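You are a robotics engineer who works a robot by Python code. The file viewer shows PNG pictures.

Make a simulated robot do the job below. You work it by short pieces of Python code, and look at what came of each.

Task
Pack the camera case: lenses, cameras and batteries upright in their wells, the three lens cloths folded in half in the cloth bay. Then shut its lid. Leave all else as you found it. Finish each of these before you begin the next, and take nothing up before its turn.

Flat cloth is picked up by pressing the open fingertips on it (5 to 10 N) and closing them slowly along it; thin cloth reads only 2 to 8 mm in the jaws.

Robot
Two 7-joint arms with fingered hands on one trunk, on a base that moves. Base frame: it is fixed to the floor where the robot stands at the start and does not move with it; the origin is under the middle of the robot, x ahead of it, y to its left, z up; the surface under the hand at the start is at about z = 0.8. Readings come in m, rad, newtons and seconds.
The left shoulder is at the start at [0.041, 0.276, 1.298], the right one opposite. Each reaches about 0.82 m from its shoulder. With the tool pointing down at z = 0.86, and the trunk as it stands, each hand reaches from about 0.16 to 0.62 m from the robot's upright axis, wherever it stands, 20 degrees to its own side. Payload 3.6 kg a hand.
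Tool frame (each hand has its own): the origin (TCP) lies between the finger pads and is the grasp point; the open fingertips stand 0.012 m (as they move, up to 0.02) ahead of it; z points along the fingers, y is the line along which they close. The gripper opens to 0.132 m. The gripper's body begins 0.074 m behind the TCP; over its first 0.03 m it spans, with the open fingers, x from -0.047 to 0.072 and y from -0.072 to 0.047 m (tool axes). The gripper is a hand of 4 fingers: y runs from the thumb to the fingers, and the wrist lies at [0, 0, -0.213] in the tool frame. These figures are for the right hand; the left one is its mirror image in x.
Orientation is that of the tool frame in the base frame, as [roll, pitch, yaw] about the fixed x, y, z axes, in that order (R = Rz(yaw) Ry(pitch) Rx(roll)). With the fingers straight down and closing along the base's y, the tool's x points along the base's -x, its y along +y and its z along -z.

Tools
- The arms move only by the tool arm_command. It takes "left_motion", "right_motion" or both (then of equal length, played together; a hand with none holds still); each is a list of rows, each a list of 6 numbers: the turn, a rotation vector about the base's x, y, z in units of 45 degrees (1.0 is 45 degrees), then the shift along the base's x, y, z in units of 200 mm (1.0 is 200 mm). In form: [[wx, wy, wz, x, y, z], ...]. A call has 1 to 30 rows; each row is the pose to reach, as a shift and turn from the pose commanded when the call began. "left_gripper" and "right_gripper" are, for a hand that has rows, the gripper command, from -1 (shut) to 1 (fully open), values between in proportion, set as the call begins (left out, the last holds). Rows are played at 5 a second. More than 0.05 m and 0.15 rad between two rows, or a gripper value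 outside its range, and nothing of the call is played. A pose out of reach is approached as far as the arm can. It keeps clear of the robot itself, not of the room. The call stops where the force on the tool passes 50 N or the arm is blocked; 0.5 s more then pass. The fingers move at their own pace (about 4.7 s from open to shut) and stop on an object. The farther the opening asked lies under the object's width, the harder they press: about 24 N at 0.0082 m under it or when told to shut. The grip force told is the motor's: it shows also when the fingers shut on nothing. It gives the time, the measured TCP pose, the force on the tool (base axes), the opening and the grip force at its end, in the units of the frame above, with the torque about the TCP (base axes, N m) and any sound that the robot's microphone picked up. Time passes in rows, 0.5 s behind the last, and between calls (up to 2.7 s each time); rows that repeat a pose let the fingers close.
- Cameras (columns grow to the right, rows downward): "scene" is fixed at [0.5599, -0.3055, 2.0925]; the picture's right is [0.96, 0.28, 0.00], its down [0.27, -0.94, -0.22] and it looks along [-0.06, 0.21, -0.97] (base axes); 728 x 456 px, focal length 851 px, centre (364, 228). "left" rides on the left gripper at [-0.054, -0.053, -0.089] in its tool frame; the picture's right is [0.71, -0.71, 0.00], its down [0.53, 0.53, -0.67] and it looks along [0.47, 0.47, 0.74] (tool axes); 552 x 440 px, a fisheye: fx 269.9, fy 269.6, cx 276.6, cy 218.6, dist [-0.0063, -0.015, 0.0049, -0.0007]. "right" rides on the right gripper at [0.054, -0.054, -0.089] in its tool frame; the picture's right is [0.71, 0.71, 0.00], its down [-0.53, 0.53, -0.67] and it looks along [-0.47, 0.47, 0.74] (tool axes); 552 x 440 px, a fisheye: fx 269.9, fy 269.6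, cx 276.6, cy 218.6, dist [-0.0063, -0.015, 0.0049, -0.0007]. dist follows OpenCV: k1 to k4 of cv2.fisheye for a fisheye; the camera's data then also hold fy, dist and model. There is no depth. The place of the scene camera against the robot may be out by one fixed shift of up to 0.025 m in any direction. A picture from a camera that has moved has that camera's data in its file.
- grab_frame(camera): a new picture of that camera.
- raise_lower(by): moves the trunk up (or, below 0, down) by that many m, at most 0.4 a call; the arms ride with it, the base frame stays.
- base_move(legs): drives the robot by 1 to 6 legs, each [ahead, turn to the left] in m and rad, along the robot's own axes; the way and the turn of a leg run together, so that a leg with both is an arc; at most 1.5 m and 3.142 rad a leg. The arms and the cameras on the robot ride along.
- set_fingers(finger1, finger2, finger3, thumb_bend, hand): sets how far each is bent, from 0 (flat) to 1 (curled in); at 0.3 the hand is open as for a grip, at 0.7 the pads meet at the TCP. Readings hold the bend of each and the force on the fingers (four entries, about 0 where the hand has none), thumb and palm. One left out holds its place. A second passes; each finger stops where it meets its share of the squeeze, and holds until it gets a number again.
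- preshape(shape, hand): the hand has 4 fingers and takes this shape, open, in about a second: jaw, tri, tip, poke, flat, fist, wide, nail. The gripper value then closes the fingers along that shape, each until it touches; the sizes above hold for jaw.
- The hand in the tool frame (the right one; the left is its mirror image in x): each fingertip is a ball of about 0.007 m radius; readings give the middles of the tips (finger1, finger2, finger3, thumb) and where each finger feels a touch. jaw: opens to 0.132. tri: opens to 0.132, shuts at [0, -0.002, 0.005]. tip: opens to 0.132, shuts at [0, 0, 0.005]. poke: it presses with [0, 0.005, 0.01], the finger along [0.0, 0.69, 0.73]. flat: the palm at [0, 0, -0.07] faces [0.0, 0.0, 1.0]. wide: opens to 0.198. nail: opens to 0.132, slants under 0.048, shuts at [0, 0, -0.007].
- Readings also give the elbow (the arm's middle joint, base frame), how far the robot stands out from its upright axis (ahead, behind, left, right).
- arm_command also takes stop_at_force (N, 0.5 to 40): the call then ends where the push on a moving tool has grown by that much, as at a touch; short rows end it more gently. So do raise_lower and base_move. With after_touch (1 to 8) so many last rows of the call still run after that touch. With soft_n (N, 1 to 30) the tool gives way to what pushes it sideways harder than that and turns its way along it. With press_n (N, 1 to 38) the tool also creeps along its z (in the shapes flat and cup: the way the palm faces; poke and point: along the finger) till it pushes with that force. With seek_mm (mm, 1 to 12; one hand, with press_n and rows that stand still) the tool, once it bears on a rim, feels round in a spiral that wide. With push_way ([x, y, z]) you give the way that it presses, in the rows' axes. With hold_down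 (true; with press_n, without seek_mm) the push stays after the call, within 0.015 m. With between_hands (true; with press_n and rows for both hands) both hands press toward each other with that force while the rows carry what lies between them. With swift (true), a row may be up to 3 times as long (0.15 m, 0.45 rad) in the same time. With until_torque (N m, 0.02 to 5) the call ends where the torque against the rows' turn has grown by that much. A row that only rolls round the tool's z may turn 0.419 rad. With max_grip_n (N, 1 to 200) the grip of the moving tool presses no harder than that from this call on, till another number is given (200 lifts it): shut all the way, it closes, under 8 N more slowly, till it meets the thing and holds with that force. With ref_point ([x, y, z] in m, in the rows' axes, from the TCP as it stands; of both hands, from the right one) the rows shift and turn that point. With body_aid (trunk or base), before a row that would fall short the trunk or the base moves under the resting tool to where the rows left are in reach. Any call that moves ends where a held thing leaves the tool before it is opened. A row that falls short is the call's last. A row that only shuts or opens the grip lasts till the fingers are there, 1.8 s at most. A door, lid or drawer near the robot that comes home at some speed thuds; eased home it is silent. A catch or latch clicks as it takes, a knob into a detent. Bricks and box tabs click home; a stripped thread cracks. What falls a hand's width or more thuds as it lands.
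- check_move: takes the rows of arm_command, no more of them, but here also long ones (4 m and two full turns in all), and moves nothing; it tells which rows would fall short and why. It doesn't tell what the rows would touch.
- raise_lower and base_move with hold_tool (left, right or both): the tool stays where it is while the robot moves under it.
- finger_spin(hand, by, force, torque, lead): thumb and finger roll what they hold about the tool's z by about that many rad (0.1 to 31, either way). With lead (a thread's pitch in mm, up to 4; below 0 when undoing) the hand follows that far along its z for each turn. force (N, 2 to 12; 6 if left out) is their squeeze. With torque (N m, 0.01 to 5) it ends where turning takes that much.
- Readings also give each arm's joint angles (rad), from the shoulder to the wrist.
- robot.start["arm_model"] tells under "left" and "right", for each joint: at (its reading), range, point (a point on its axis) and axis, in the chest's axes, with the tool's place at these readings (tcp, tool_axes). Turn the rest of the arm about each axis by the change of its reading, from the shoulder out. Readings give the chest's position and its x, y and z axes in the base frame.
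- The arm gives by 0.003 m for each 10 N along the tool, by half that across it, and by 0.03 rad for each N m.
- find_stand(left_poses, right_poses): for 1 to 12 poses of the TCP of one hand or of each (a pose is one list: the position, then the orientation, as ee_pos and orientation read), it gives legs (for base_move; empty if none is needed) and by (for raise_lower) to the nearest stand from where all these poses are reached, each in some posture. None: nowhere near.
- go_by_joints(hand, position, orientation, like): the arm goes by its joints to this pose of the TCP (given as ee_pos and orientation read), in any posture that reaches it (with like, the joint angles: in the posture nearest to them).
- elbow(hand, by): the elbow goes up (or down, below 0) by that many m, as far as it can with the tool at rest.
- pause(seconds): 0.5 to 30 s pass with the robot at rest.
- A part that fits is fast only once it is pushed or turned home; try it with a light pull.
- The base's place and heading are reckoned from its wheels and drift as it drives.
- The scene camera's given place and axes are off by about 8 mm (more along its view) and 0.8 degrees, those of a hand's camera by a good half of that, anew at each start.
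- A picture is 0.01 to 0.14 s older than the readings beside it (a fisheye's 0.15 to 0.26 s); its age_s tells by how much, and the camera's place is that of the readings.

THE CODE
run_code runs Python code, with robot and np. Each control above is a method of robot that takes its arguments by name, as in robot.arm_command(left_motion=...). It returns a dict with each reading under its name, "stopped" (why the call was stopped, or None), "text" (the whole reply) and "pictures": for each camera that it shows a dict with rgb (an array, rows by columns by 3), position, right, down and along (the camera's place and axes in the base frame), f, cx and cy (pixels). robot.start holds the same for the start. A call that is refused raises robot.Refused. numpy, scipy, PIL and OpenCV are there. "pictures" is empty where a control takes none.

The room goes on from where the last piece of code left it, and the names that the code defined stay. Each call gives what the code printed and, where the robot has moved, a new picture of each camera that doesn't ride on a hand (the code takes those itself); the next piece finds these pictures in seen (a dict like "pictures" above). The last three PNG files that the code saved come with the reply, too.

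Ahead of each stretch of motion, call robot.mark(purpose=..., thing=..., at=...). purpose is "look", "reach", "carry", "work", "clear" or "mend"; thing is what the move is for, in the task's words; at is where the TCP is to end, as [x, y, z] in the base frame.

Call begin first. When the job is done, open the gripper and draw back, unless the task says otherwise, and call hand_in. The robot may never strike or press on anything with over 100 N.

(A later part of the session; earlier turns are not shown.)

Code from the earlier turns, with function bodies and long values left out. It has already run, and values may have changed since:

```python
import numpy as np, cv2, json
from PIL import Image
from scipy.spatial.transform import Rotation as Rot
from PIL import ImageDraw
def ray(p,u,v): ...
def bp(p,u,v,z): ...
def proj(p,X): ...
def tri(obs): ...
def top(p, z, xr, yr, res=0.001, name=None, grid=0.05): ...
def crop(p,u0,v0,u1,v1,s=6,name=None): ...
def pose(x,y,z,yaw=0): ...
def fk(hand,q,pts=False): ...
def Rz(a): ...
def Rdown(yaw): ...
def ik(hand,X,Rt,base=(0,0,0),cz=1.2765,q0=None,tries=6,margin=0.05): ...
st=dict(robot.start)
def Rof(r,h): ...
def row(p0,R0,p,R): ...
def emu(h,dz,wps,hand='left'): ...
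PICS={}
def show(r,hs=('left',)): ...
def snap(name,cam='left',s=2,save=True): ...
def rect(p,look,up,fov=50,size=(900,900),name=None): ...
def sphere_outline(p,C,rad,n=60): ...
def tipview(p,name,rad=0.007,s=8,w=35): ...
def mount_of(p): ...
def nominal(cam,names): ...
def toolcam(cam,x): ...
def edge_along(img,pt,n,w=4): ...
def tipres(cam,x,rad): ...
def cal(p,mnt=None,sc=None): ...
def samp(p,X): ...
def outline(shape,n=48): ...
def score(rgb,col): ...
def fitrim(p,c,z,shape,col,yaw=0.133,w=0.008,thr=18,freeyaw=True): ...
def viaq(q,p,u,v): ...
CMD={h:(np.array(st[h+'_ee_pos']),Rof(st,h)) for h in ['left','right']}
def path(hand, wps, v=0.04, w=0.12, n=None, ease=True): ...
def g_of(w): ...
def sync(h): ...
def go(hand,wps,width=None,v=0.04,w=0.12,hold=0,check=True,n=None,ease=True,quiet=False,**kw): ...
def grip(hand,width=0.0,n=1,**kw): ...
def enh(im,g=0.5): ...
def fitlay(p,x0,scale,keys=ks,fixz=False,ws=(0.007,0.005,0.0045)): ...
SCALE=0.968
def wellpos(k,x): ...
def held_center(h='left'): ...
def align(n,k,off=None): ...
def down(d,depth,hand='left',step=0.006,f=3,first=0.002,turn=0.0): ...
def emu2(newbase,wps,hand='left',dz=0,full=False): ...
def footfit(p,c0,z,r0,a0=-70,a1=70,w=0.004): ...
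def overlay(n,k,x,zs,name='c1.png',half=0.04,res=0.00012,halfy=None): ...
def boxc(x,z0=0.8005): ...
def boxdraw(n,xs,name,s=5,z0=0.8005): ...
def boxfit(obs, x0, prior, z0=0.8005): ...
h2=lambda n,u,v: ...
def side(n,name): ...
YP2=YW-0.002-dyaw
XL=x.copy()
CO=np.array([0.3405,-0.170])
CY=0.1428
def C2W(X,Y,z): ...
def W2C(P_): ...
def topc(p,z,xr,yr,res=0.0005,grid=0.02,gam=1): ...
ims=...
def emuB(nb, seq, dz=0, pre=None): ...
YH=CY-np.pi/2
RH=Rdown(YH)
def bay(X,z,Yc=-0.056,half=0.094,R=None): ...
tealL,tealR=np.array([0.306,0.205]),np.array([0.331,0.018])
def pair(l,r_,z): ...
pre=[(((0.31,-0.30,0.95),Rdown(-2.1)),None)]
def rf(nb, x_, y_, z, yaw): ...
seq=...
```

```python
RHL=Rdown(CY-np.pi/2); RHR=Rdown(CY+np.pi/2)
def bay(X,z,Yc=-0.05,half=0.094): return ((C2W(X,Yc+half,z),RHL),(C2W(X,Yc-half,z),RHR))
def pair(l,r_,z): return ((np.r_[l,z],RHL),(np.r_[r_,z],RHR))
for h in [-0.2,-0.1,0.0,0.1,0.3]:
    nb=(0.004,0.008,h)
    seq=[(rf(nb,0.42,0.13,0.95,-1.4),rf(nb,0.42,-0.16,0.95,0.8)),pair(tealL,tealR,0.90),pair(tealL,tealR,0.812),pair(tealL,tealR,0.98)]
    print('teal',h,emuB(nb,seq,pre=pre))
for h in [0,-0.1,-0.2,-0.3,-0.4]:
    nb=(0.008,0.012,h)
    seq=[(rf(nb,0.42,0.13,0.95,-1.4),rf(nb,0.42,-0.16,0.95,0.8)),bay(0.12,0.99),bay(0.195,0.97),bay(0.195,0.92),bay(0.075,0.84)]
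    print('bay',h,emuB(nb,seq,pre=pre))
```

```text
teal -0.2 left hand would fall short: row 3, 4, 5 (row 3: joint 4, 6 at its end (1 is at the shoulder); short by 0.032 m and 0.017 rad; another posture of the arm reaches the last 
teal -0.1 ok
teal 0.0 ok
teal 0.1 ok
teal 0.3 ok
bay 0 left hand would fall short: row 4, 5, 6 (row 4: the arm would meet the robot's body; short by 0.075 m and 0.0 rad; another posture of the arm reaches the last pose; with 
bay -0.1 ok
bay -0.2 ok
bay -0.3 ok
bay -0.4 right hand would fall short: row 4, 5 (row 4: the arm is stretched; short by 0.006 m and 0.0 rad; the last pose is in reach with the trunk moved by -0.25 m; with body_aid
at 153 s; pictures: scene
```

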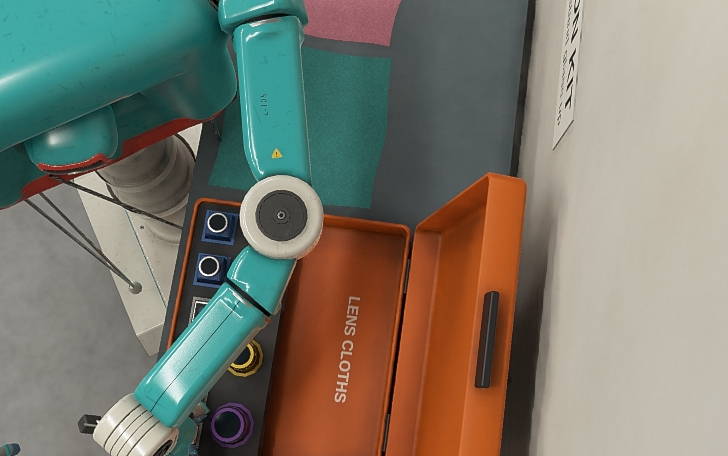

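```python
robot.mark(purpose='clear',thing='near battery',at=[0.33,-0.27,0.95])
r=go('left',[((0.305,-0.382,0.905),Rdown(YP2)),((0.315,-0.34,0.94),Rdown(YP2)),((0.33,-0.25,0.95),Rdown(-2.15))])
robot.mark(purpose='reach',thing='teal lens cloth',at=[0.31,0.205,0.86])
r=robot.base_move(legs=[[0,0.735]]); show(r,('left','right')); sync('left'); sync('right')
r=robot.set_fingers(finger1=1.0,finger3=1.0,finger2=0.5,thumb_bend=0.5,hand='left'); show(r); print(r['left_fingertips'],r['left_bend'],r['left_shape'])
snap('L41'); snap('R41','right');
```

```text
stopped: None t 154.6 base [0.0244, 0.0314, -0.844] chest [0.0309, 0.0232, 1.1262]
left p [0.3298, -0.2495, 0.9497] o [3.141, 0.002, 0.991] F [-0.2, 0.0, -0.1] T [-0.01, -0.02, 0.01] w 0.0419 gf 0.0 ff [0.1, 0.0, 0.0, 0.0, 0.0, 0.0]
   q [1.499, 0.538, -1.159, 1.74, -1.588, 1.669, -1.388] elbow [0.5061, -0.0209, 1.1359]
stopped: None t 157.4 base [0.0273, -0.0059, -0.101] chest [0.0337, -0.0072, 1.1261]
left p [0.4388, -0.0047, 0.9503] o [3.141, 0.0, 1.735] F [-0.1, -0.2, 0.0] T [0.02, -0.01, 0.01] w 0.0419 gf 0.0 ff [0.0, 0.0, 0.0, 0.1, 0.0, 0.0]
   q [1.499, 0.539, -1.159, 1.74, -1.587, 1.669, -1.389] elbow [0.4141, 0.2828, 1.137]
right p [0.4262, -0.3675, 0.962] o [-3.137, -0.007, 3.037] F [-0.6, 0.7, 0.3] T [-0.1, -0.07, 0.01] w 0.132 gf 0.1 ff [0.0, 0.0, 0.1, 0.1, 0.0, 0.0]
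   q [1.122, 1.225, -0.853, 1.915, -1.548, 1.735, 2.491] elbow [0.211, -0.5541, 1.1311]
stopped: None t 158.7 base [0.0272, -0.0064, -0.101] chest [0.0336, -0.0079, 1.1261]
left p [0.4393, -0.0052, 0.9503] o [-3.138, 0.0, 1.74] F [-0.3, -0.1, 0.1] T [0.0, -0.05, 0.01] w 0.0264 gf 0.1 ff [0.0, 0.0, 0.1, 0.1, 0.1, 0.0]
   q [1.499, 0.539, -1.159, 1.737, -1.585, 1.67, -1.388] elbow [0.414, 0.2818, 1.1368]
[[-0.0099, 0.0004, -0.0008], [0.0001, 0.0387, 0.0052], [0.0105, 0.0, -0.0009], [-0.0003, -0.0396, 0.005]] [0.71, 0.5, 0.71, 0.5] fingers
at 159 s; pictures: scene, L41.png, R41.png
```

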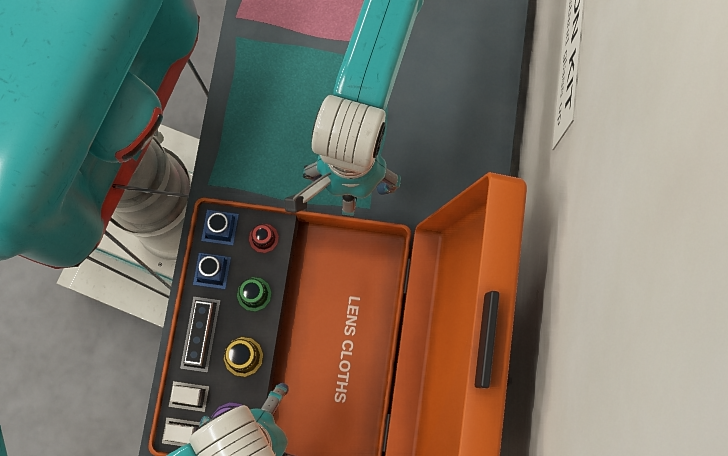

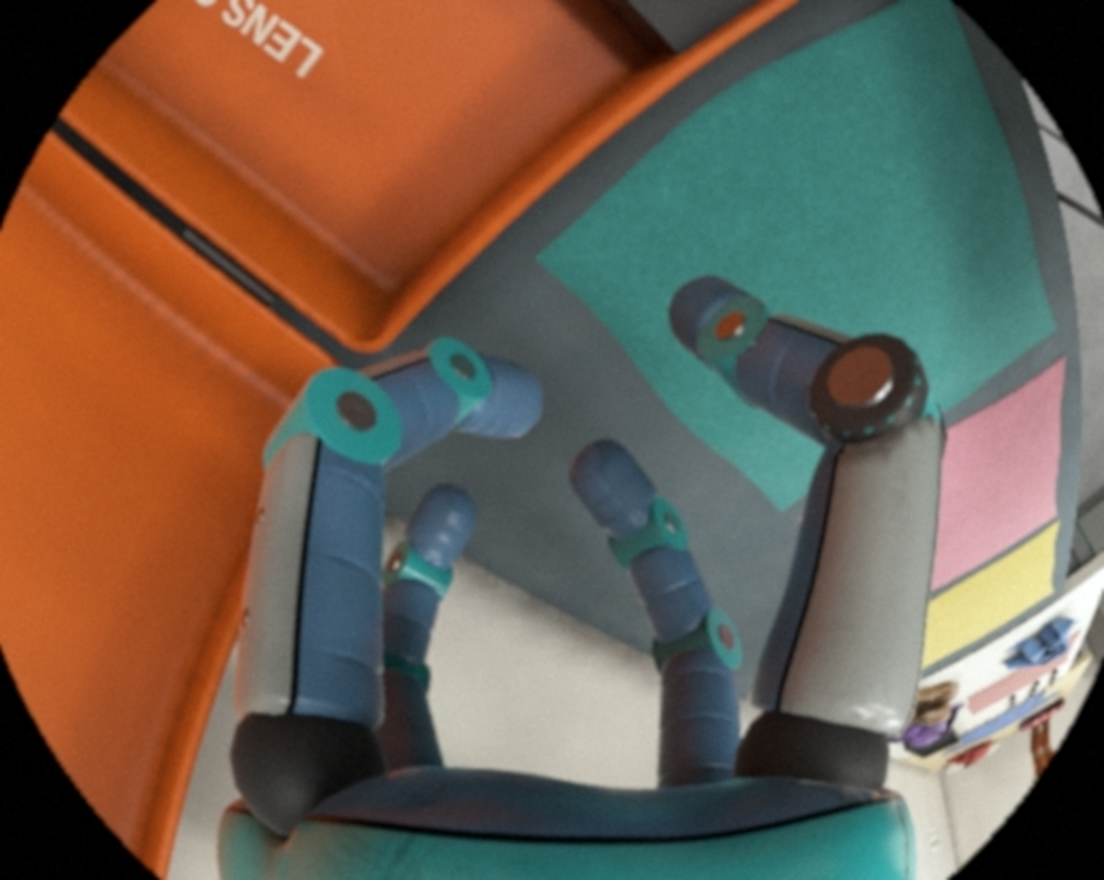

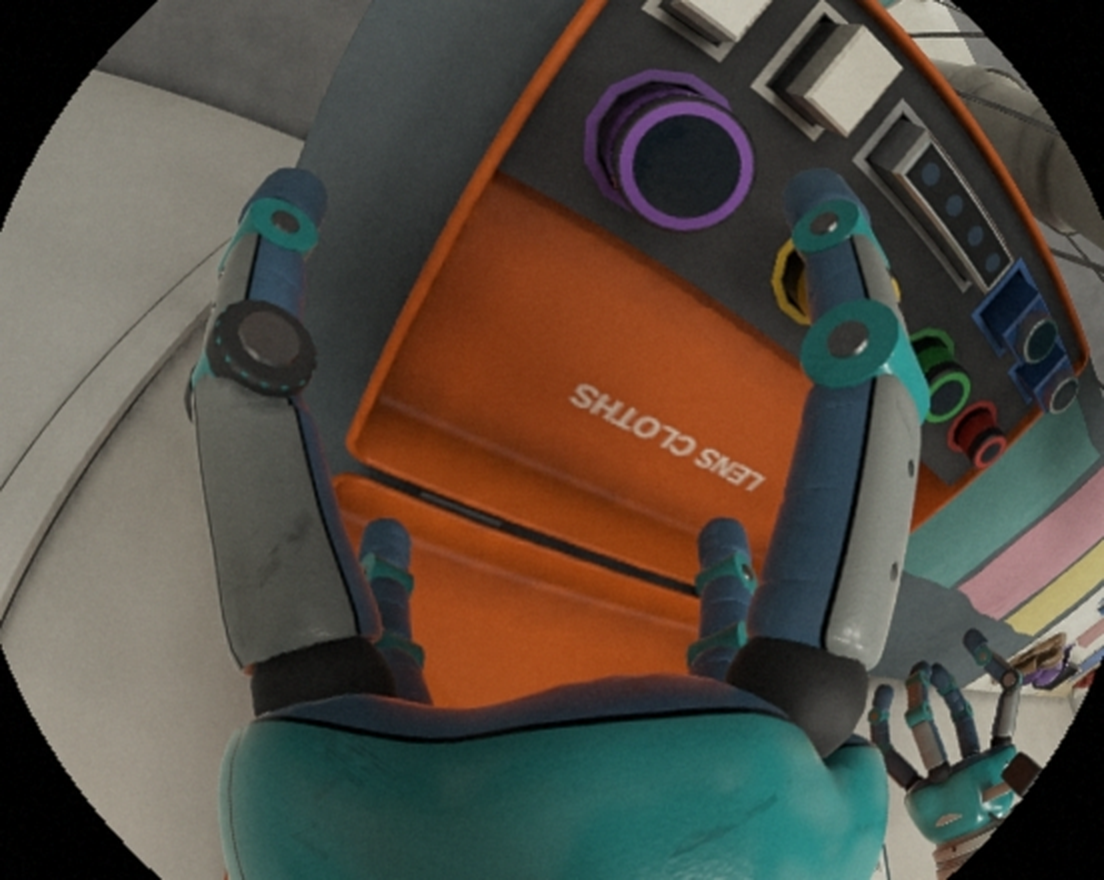

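```python
r=robot.set_fingers(finger1=0.18,finger3=0.05,hand='left'); show(r); print(r['left_fingertips'],r['left_bend'],r['left_shape'])
snap('L42');
```

```text
stopped: None t 160.0 base [0.0273, -0.0064, -0.101] chest [0.0339, -0.0077, 1.1261]
left p [0.4392, -0.0046, 0.9498] o [-3.138, -0.002, 1.733] F [-0.2, 0.0, 0.0] T [-0.01, -0.03, 0.0] w 0.034 gf 0.0 ff [0.0, 0.0, 0.0, 0.1, 0.0, 0.0]
   q [1.497, 0.539, -1.159, 1.738, -1.585, 1.67, -1.396] elbow [0.414, 0.282, 1.136]
[[-0.0278, 0.0004, 0.0071], [0.0001, 0.0387, 0.0052], [0.028, -0.0003, 0.0078], [-0.0003, -0.0396, 0.005]] [0.56, 0.5, 0.57, 0.5] fingers
at 160 s; pictures: scene, L42.png
```

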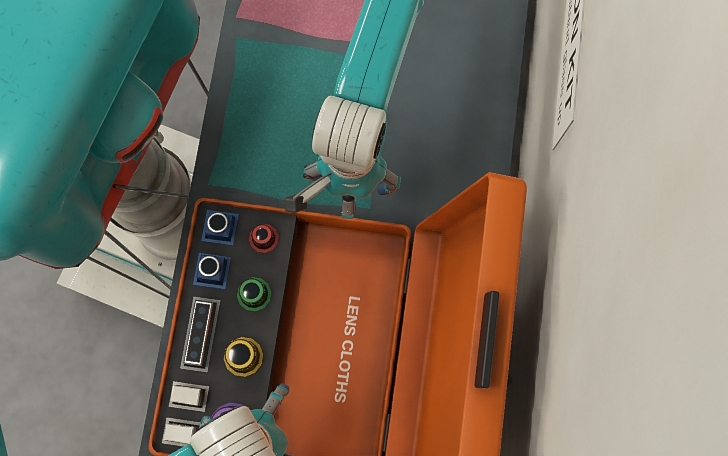

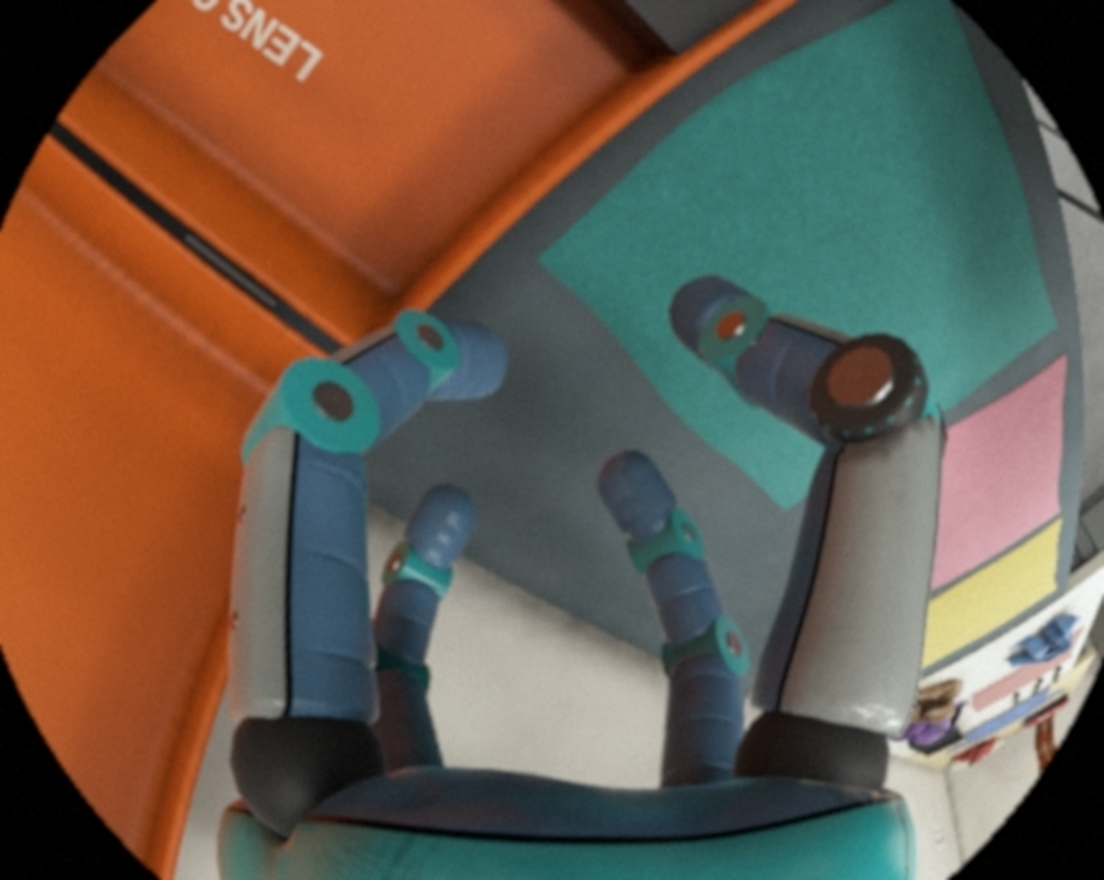

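```python
def go2(wl,wr,v=0.04,w=0.12,hold=0,check=True,n=None,ease=True,lw=None,rw=None,**kw):
    N=n or max(len(path('left',wl,v,w,None,ease)[0]),len(path('right',wr,v,w,None,ease)[0]))
    rl,el=path('left',wl,v,w,N,ease); rr,er=path('right',wr,v,w,N,ease)
    rl+=[rl[-1]]*hold; rr+=[rr[-1]]*hold
    if check:
        t=robot.check_move(left_motion=rl,right_motion=rr)['text']
        if not t.startswith('every'): print('CHECK:',' | '.join(l[:330] for l in t.split('\n') if 'short' in l)); return None
    if check=='only': print('ok',len(rl)); return True
    a={}
    if lw is not None: a['left_gripper']=g_of(lw)
    if rw is not None: a['right_gripper']=g_of(rw)
    r=robot.arm_command(left_motion=rl,right_motion=rr,**a,**kw); show(r,('left','right'))
    for h,e in (('left',el),('right',er)):
        print(h,'tips',r[h+'_fingertips'],r[h+'_bend'])
        if r['stopped'] or kw.get('press_n') or np.linalg.norm(np.array(r[h+'_ee_pos'])-e[0])>0.006: sync(h)
        else: CMD[h]=e
    return r
def tiltX(R,a,yaw=None): # lean about the fold's cross direction (case X)
    y_=CY if yaw is None else yaw
    return Rot.from_rotvec(a*np.array([np.cos(y_),np.sin(y_),0])).as_matrix()@R
def tiltY(R,a,yaw=None):
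    y_=CY if yaw is None else yaw
    return Rot.from_rotvec(a*np.array([-np.sin(y_),np.cos(y_),0])).as_matrix()@R
RR6=tiltX(RHR,-0.10); print('outer finger dir',RR6[:,0])
ok=go2([((0.39,0.14,0.93),RHL),((0.315,0.215,0.865),RHL)],[((0.39,-0.22,0.95),Rdown(0.8)),((0.35,-0.08,0.93),RR6),((0.335,-0.02,0.90),RR6)],check='only')
```

```text
outer finger dir [ 0.14160419 -0.98487641  0.09983342]
CHECK: left hand would fall short: row 19, 20 (row 19: joint 4, 6 at its end (1 is at the shoulder); short by 0.004 m and 0.0 rad; the last pose is in reach with the trunk moved by -0.05 m; with body_aid the robot looks for a place from which the rows are in reach)
at 160 s; pictures: scene
```

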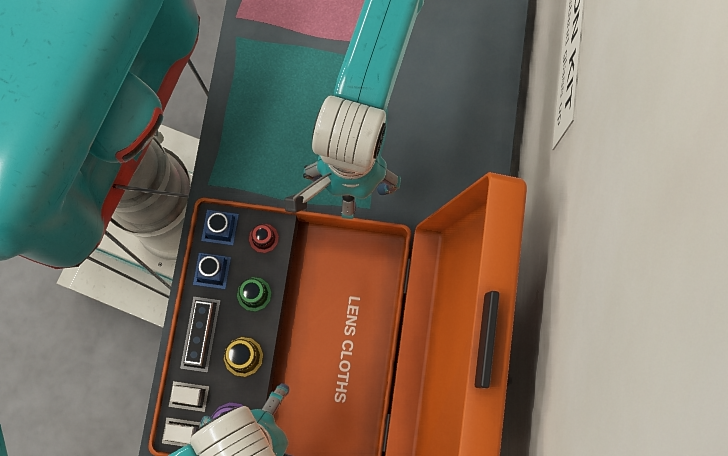

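```python
b=np.array(st['robot x, y, heading'])
tealL,tealR=np.array([0.303,0.217]),np.array([0.331,0.024])
def pr(l,r_,z,RL=None,RR=None): return ((np.r_[l,z],RHL if RL is None else RL),(np.r_[r_,z],RR6 if RR is None else RR))
for dz in [0.05,0.08,0.11]:
    seq=[((np.array([0.39,0.14,0.95]),RHL),(np.array([0.39,-0.22,0.97]),Rdown(0.8))),pr(tealL,tealR,0.88),pr(tealL,tealR,0.812),pr(tealL,tealR,0.87),pr(tealL+[0.02,-0.003],tealR+[0.02,-0.003],0.94),pr(tealL+[0.09,-0.06],tealR+[0.09,-0.06],1.0),bay(0.14,0.99),bay(0.195,0.97),bay(0.195,0.92),bay(0.075,0.84)]
    print(dz,emuB(b,seq,dz=dz))
```

```text
0.05 left hand would fall short: row 2, 5 (row 2: joint 4, 6 at its end (1 is at the shoulder); short by 0.011 m and 0.0 rad; another posture of the arm reaches the last pose;
0.08 ok
0.11 ok
at 160 s; pictures: scene
```

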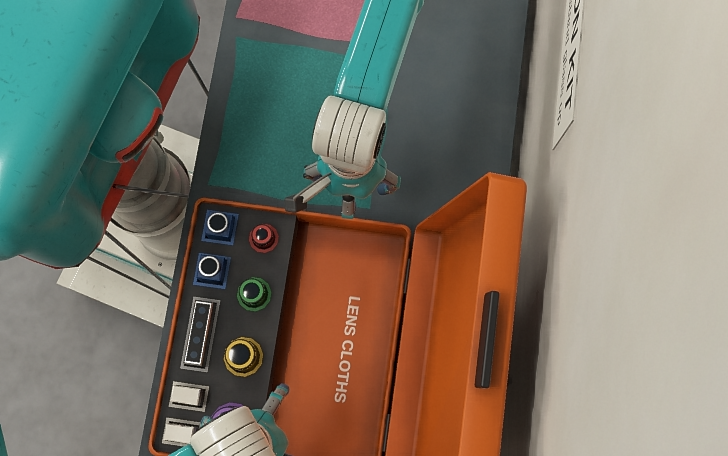

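```python
robot.mark(purpose='reach',thing='teal lens cloth',at=[0.303,0.217,0.86])
r=robot.set_fingers(finger1=0.45,finger3=0.12,finger2=0.58,thumb_bend=0.58,hand='right')
r=robot.set_fingers(finger2=0.58,thumb_bend=0.58,hand='left')
r=robot.raise_lower(by=0.10,hold_tool='both'); show(r,('left','right')); sync('left'); sync('right')
for h in ('left','right'): print(h,'tips',r[h+'_fingertips'],r[h+'_bend'])
```

```text
stopped: None t 165.5 base [0.0272, -0.0064, -0.101] chest [0.0284, -0.0071, 1.2253]
left p [0.4388, -0.0057, 0.9489] o [-3.136, 0.0, 1.731] F [0.0, 0.2, 0.0] T [-0.04, -0.01, 0.0] w 0.0746 gf 0.1 ff [0.1, 0.0, 0.0, 0.1, 0.0, 0.0]
   q [1.332, 0.478, -1.293, 1.677, -1.754, 1.522, -1.438] elbow [0.4022, 0.2809, 1.1831]
right p [0.4256, -0.3686, 0.9628] o [-3.135, -0.01, 3.033] F [-0.4, 0.4, 0.3] T [-0.06, -0.05, 0.0] w 0.0409 gf 0.0 ff [0.0, 0.0, 0.0, 0.1, 0.1, 0.1]
   q [0.953, 1.147, -0.96, 1.873, -1.73, 1.569, 2.463] elbow [0.2031, -0.55, 1.1859]
left tips [[-0.0851, 0.0001, -0.0011], [0.0004, 0.0277, 0.0046], [0.0941, -0.0002, -0.0093], [-0.0002, -0.0274, 0.0064]] [0.18, 0.57, 0.08, 0.57]
right tips [[0.0481, -0.0004, 0.0046], [0.0001, 0.0279, 0.0055], [-0.0908, 0.0, -0.0052], [0.0, -0.0278, 0.0047]] [0.45, 0.57, 0.11, 0.57]
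at 166 s; pictures: scene
```

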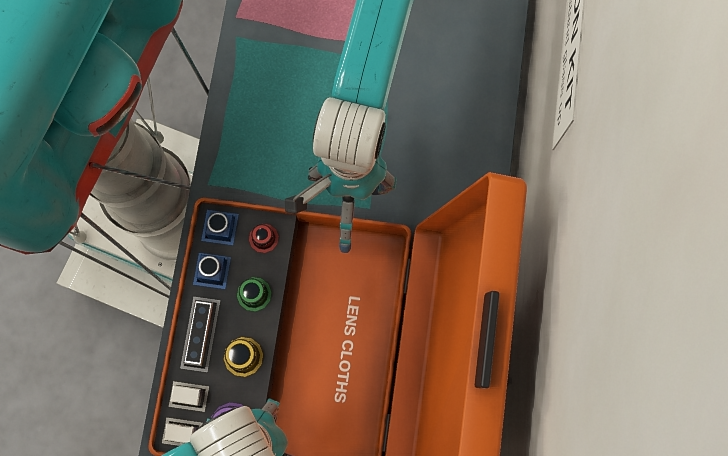

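```python
snap('L43',save=False); snap('R43','right',save=False); snap('S43','scene',save=False)
for n in ['R41','R43']: print(n,fitlay(cal(n),XL+[0,-0.005,0,0],SCALE,ws=(0.01,0.006,0.0045)))
a=np.array(topc(cal('L43'),0.802,(-0.12,0.24),(0.06,0.44),0.0006)); b_=np.array(topc(cal('S3'),0.802,(-0.12,0.24),(0.06,0.44),0.0006))
Image.fromarray(np.hstack([a,b_])).save('c1.png')
```

```text
R41 (array([ 0.34128344, -0.1790108 ,  0.14075693,  0.84777952]), {'red': 7, 'green': 9, 'yellow': 12, 'purple': 19, 'bar': 11, 'b1': 14, 'b2': 2}, np.float64(0.12477878202425531))
R43 (array([ 0.34143731, -0.17885143,  0.1414812 ,  0.84755303]), {'red': 5, 'green': 13, 'yellow': 11, 'purple': 17, 'blue2': 1, 'bar': 11, 'b1': 14, 'b2': 3}, np.float64(0.17158549806123302))
at 166 s; pictures: c1.png
```

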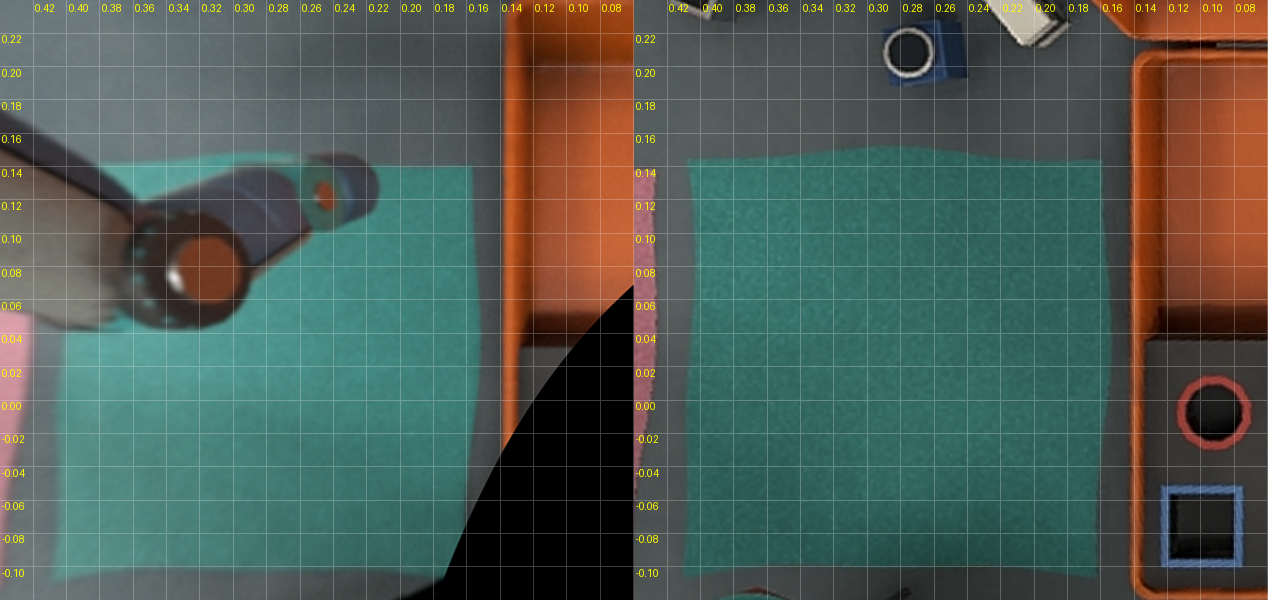

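```python
OFF={'left':np.array([-0.001,0.0,0]),'right':np.array([0.001,-0.009,0])}
RLp=Rdown(CY-np.pi/2+0.07); RRp=tiltX(Rdown(CY+np.pi/2+0.07),-0.04)
pL=C2W(0.021,0.388,0)+OFF['left']; pR=C2W(0.0225,0.198,0)+OFF['right']; print(pL,pR)
Z=lambda p,z: np.r_[p[:2],z]
robot.mark(purpose='reach',thing='teal lens cloth',at=[pL[0],pL[1],0.85])
r=go2([((0.39,0.15,0.925),RLp),((0.33,0.225,0.88),RLp),(Z(pL,0.845),RLp)],[((0.395,-0.25,0.96),Rdown(0.7)),((0.35,-0.06,0.94),Rdown(1.5)),(Z(pR,0.90),RRp),(Z(pR,0.872),RRp)],hold=2,w=0.13)
if r: snap('L44'); snap('R44','right')
```

```text
[0.30506796 0.21703932 0.        ] [0.33559258 0.02018673 0.        ]
stopped: None t 169.8 base [0.0272, -0.0064, -0.101] chest [0.0282, -0.007, 1.2254]
left p [0.3053, 0.2174, 0.8457] o [3.14, 0.003, 1.787] F [0.1, 0.1, 0.0] T [-0.02, 0.02, 0.01] w 0.0746 gf 0.0 ff [0.0, 0.1, 0.0, 0.1, 0.1, 0.1]
   q [0.84, 1.119, -1.443, 2.375, -2.204, 1.328, -1.319] elbow [0.2901, 0.4941, 1.1461]
right p [0.3351, 0.0206, 0.8726] o [3.134, -0.033, -1.354] F [-0.4, 0.3, 0.3] T [-0.03, -0.04, 0.01] w 0.0409 gf 0.0 ff [0.0, 0.0, 0.0, 0.0, 0.1, 0.1]
   q [1.234, 0.105, -1.417, 1.607, -1.96, 1.531, 1.421] elbow [0.3262, -0.26, 1.119]
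left tips [[-0.0851, 0.0001, -0.0011], [0.0004, 0.0277, 0.0046], [0.0941, -0.0002, -0.0093], [-0.0002, -0.0274, 0.0064]] [0.18, 0.57, 0.08, 0.57]
right tips [[0.0481, -0.0004, 0.0046], [0.0001, 0.0279, 0.0055], [-0.0908, 0.0, -0.0052], [0.0, -0.0278, 0.0047]] [0.45, 0.57, 0.11, 0.57]
at 170 s; pictures: scene, L44.png, R44.png
```

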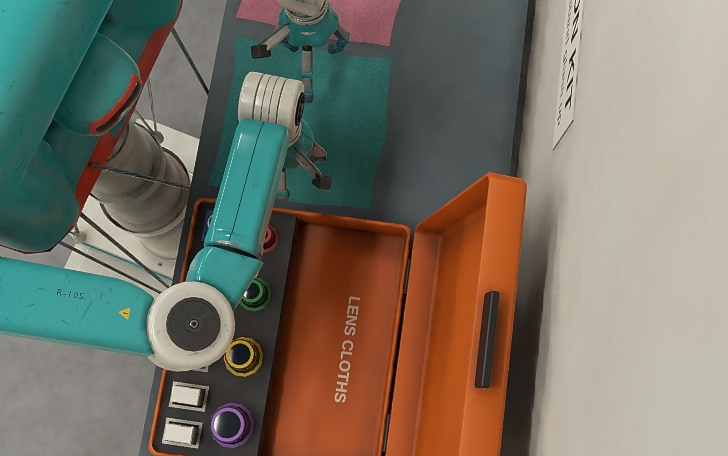

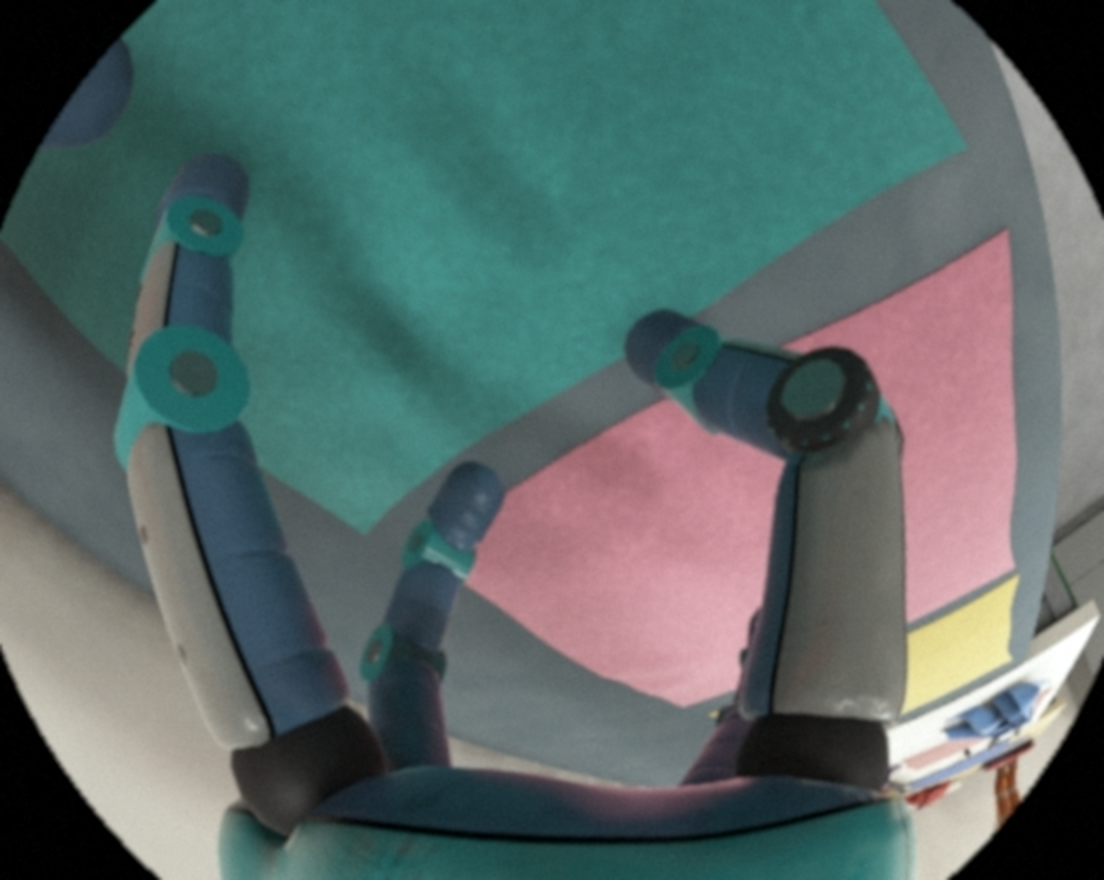

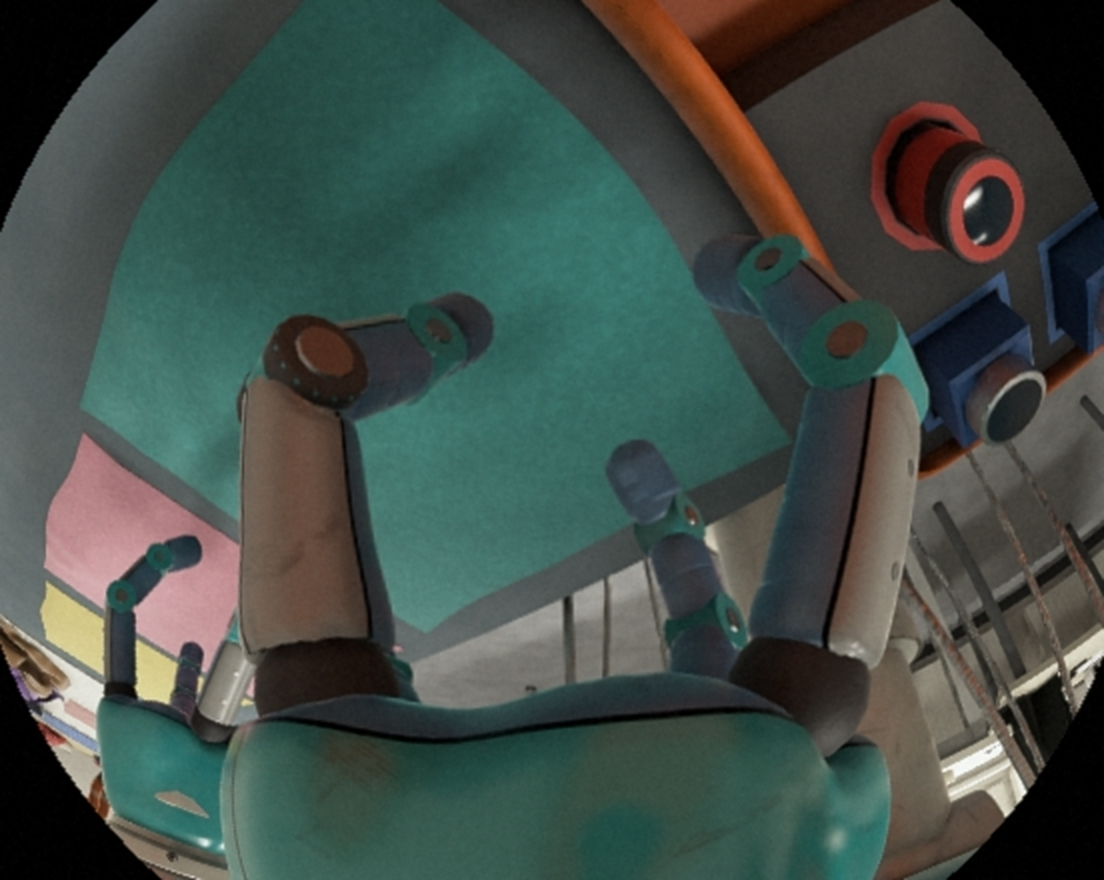

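```python
def markc(im,P_,xr,yr,res,col='red',r_=5):
    c=W2C(np.array(P_)); u,v=(yr[1]-c[1])/res,(xr[1]-c[0])/res; ImageDraw.Draw(im).ellipse([u-r_,v-r_,u+r_,v+r_],outline=col)
def viewc(n,z,xr=(-0.12,0.17),yr=(0.1,0.44),res=0.0005,gam=0.8):
    p=cal(n); im=topc(p,z,xr,yr,res,gam=gam)
    if 'tp' in p:
        markc(im,p['tp'],xr,yr,res)
        for t in p['tips']: markc(im,p['tp']+p['tR']@t,xr,yr,res,'yellow',0.007/res)
    return np.array(im)
Image.fromarray(np.hstack([viewc('L44',0.802),viewc('R44',0.803)])).save('c1.png')
Image.fromarray(viewc('R44',0.852,(-0.1,0.12),(0.04,0.24),0.0003)).save('c2.png')
print(W2C(PICS['L44']['tp']),W2C(PICS['R44']['tp']))
```

```text
[0.02029118 0.3884663  0.8457    ] [0.02178024 0.18942846 0.8726    ]
at 170 s; pictures: c1.png, c2.png
```

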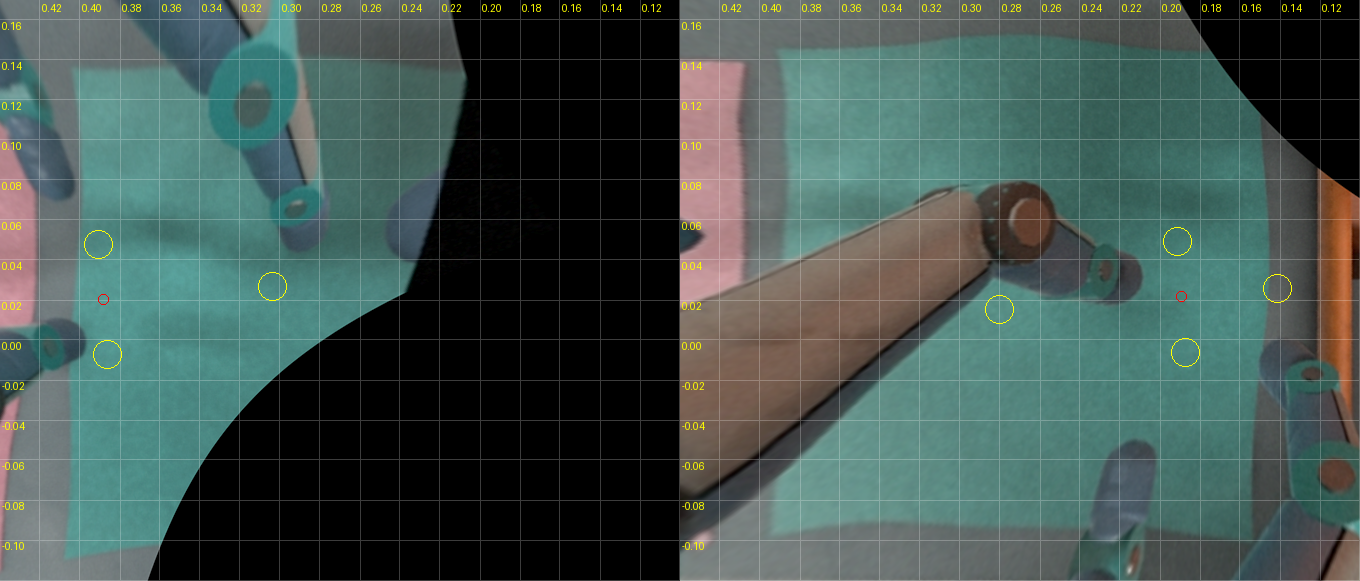

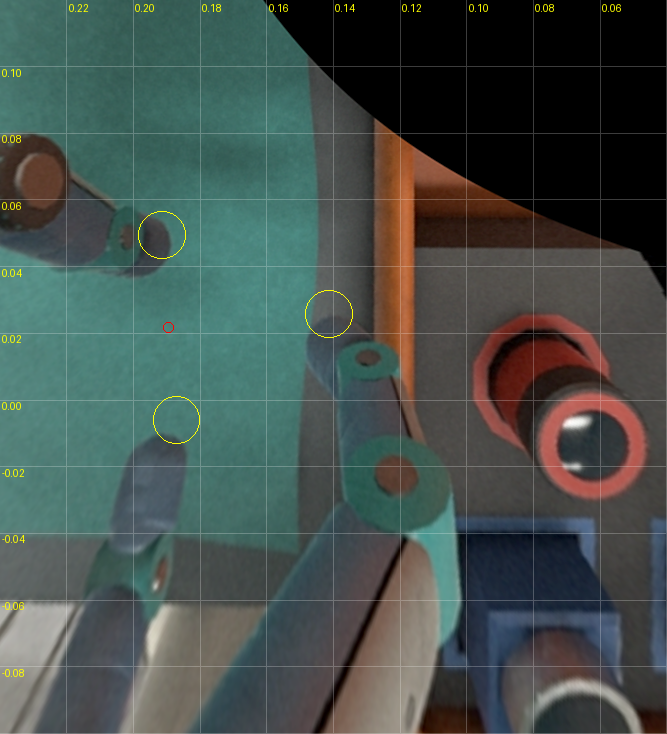

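```python
pL=C2W(0.014,0.386,0); pR=C2W(0.0235,0.190,0)
robot.mark(purpose='reach',thing='teal lens cloth',at=[pL[0],pL[1],0.814])
r=go2([(Z(pL,0.83),RLp),(Z(pL,0.819),RLp)],[(Z(pR,0.84),RRp),(Z(pR,0.821),RRp)],v=0.018,max_grip_n=200)
robot.mark(purpose='work',thing='teal lens cloth',at=[pL[0],pL[1],0.812])
r=robot.arm_command(left_motion=[[0]*6]*5,right_motion=[[0]*6]*5,press_n=7); show(r,('left','right')); sync('left'); sync('right')
snap('L45'); snap('R45','right')
```

```text
stopped: None t 171.1 base [0.0272, -0.0064, -0.103] chest [0.0282, -0.007, 1.2254]
left p [0.2996, 0.2148, 0.8202] o [3.14, 0.003, 1.787] F [-0.1, 0.1, 0.0] T [-0.02, 0.0, 0.01] w 0.0746 gf 0.1 ff [0.0, 0.0, 0.0, 0.1, 0.1, 0.1]
   q [0.792, 1.075, -1.473, 2.327, -2.278, 1.306, -1.316] elbow [0.2871, 0.4891, 1.1282]
right p [0.3367, 0.0216, 0.8209] o [3.134, -0.033, -1.353] F [-0.3, 0.7, 0.3] T [-0.1, -0.01, 0.02] w 0.0409 gf 0.0 ff [0.0, 0.0, 0.1, 0.2, 0.0, 0.0]
   q [1.166, 0.065, -1.496, 1.492, -2.025, 1.44, 1.372] elbow [0.3148, -0.2531, 1.096]
left tips [[-0.0851, 0.0001, -0.0011], [0.0004, 0.0277, 0.0046], [0.0972, 0.0005, -0.0115], [-0.0002, -0.0274, 0.0064]] [0.18, 0.57, 0.05, 0.57]
right tips [[0.0481, -0.0004, 0.0046], [0.0001, 0.0279, 0.0055], [-0.0908, 0.0, -0.0052], [0.0, -0.0278, 0.0047]] [0.45, 0.57, 0.11, 0.57]
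stopped: None t 172.6 base [0.0272, -0.0064, -0.101] chest [0.0275, -0.0073, 1.2257]
left p [0.2991, 0.2145, 0.8123] o [3.14, 0.003, 1.787] F [-0.6, 2.3, 10.0] T [0.0, 0.05, 0.02] w 0.0742 gf 0.0 ff [0.0, 0.0, 0.0, 0.1, 0.0, 0.1]
   q [0.778, 1.065, -1.48, 2.304, -2.293, 1.293, -1.321] elbow [0.286, 0.488, 1.1229]
right p [0.336, 0.0213, 0.8112] o [3.134, -0.033, -1.354] F [-0.9, -0.7, 5.8] T [-0.11, -0.01, 0.02] w 0.0409 gf 0.1 ff [0.0, 0.1, 0.0, 0.0, 0.0, 0.0]
   q [1.15, 0.058, -1.51, 1.47, -2.037, 1.421, 1.361] elbow [0.3122, -0.2519, 1.0911]
at 173 s; pictures: scene, L45.png, R45.png
```

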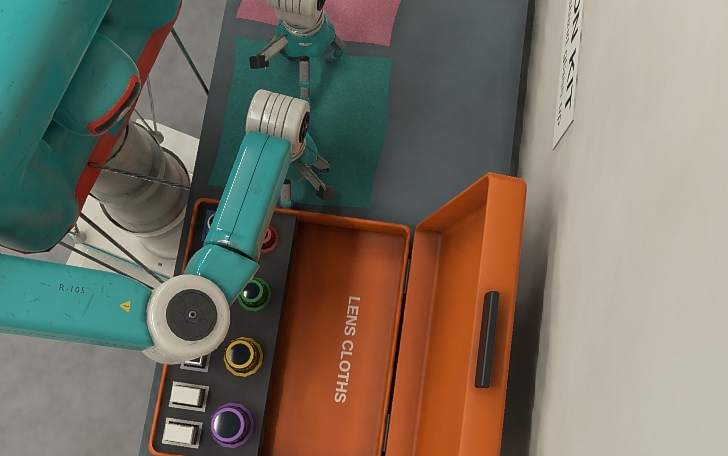

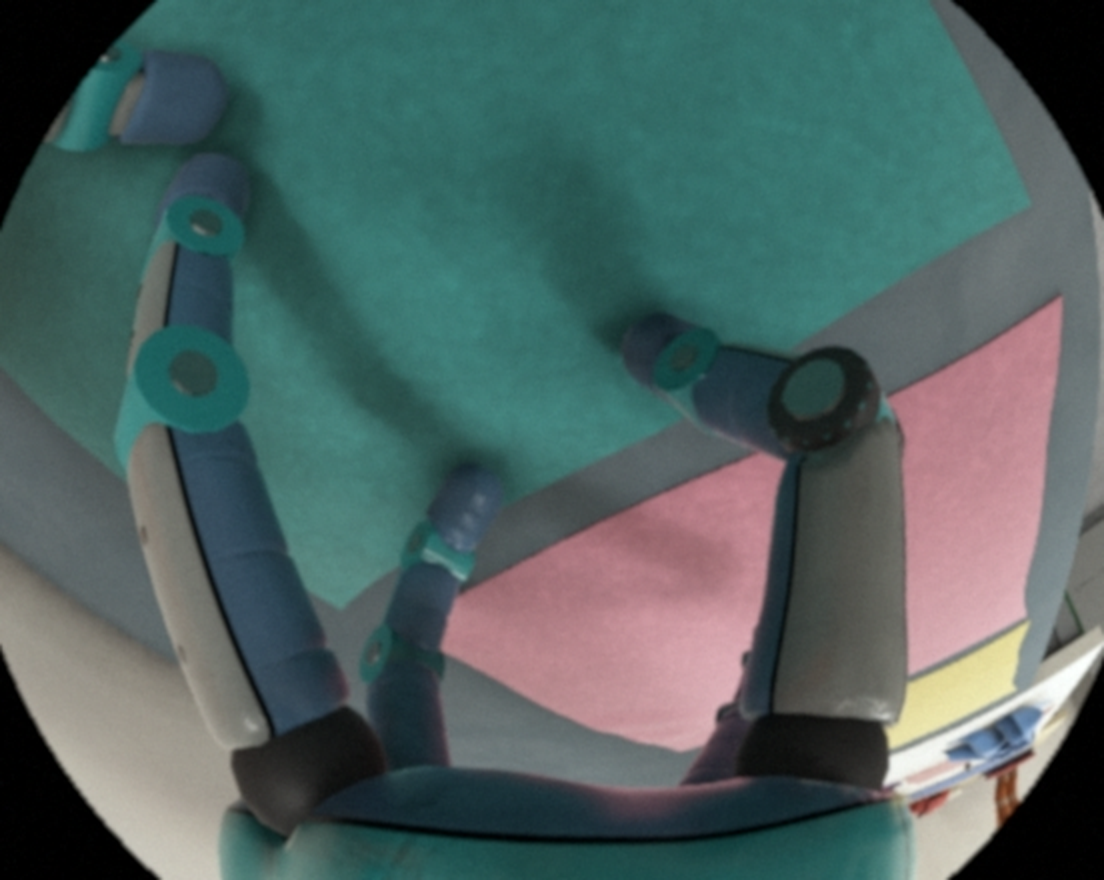

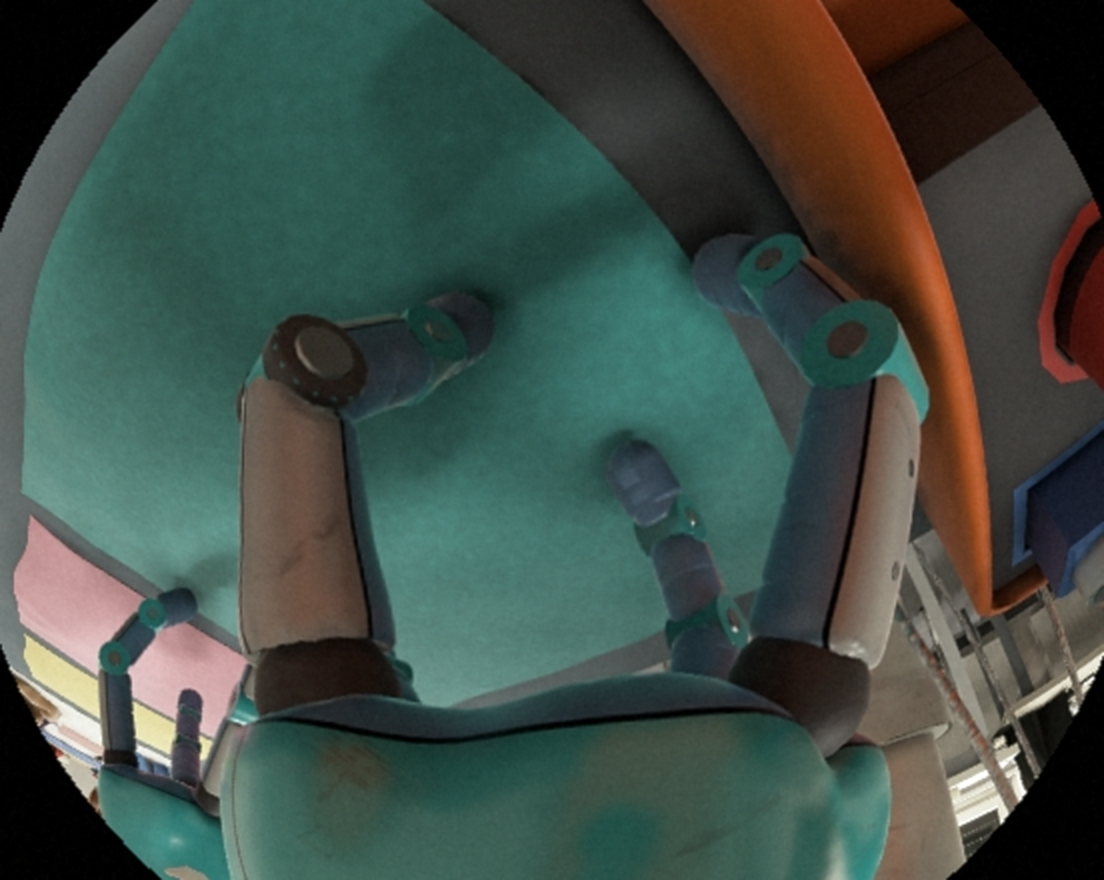

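```python
r=robot.set_fingers(finger2=0.72,thumb_bend=0.72,hand='left'); show(r); print(r['left_fingertips'],r['left_bend'])
r=robot.set_fingers(finger2=0.72,thumb_bend=0.72,hand='right'); show(r,('left','right'))
r=robot.pause(seconds=1.0); show(r,('left','right'))
for h in ('left','right'): print(h,'tips',r[h+'_fingertips'],r[h+'_bend'])
snap('L46'); snap('R46','right');
```

```text
stopped: None t 173.9 base [0.0273, -0.0064, -0.101] chest [0.0281, -0.0073, 1.2253]
left p [0.3025, 0.2146, 0.8122] o [3.133, 0.003, 1.789] F [3.6, 1.4, 7.5] T [0.01, -0.13, 0.01] w 0.07 gf 0.1 ff [0.1, 0.0, 0.0, 0.1, 0.0, 0.1]
   q [0.78, 1.065, -1.48, 2.302, -2.3, 1.295, -1.321] elbow [0.286, 0.488, 1.1229]
[[-0.0851, 0.0001, -0.0011], [0.0002, 0.0108, 0.0049], [0.0972, 0.0005, -0.0115], [-0.0002, -0.0042, 0.0042]] [0.18, 0.68, 0.05, 0.72]
stopped: None t 175.2 base [0.0272, -0.0063, -0.101] chest [0.0268, -0.0075, 1.2256]
left p [0.3011, 0.2141, 0.812] o [3.133, 0.005, 1.787] F [3.0, 1.0, 6.7] T [0.02, -0.12, -0.01] w 0.07 gf 0.1 ff [0.1, 0.0, 0.0, 0.1, 0.0, 0.1]
   q [0.778, 1.063, -1.48, 2.3, -2.3, 1.293, -1.319] elbow [0.286, 0.488, 1.1229]
right p [0.3333, 0.021, 0.8143] o [3.121, -0.033, -1.349] F [-6.6, -3.7, 14.5] T [-0.21, 0.37, 0.07] w 0.0333 gf 0.1 ff [0.1, 0.0, 0.1, 0.1, 0.1, 0.1]
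   q [1.154, 0.058, -1.503, 1.473, -2.019, 1.431, 1.356] elbow [0.3131, -0.252, 1.092]
stopped: None t 176.2 base [0.0272, -0.0064, -0.101] chest [0.0265, -0.0076, 1.2256]
left p [0.3007, 0.214, 0.8119] o [3.133, 0.005, 1.787] F [2.8, 1.0, 6.6] T [0.01, -0.1, -0.01] w 0.07 gf 0.1 ff [0.1, 0.0, 0.0, 0.0, 0.0, 0.0]
   q [0.778, 1.063, -1.48, 2.3, -2.3, 1.293, -1.321] elbow [0.286, 0.488, 1.1229]
right p [0.3322, 0.0206, 0.8148] o [3.117, -0.033, -1.349] F [-7.9, -4.5, 15.3] T [-0.24, 0.43, 0.07] w 0.0333 gf 0.0 ff [0.1, 0.3, 0.1, 0.0, 0.1, 0.1]
   q [1.154, 0.058, -1.503, 1.475, -2.016, 1.433, 1.354] elbow [0.3131, -0.252, 1.092]
left tips [[-0.0851, 0.0001, -0.0011], [0.0, 0.0086, 0.0055], [0.0972, 0.0005, -0.0115], [-0.0002, -0.0042, 0.0042]] [0.18, 0.69, 0.05, 0.71]
right tips [[0.0481, -0.0004, 0.0046], [-0.0002, 0.0224, 0.0088], [-0.0908, 0.0, -0.0052], [-0.0001, -0.0041, 0.0035]] [0.45, 0.59, 0.11, 0.72]
at 176 s; pictures: scene, L46.png, R46.png
```

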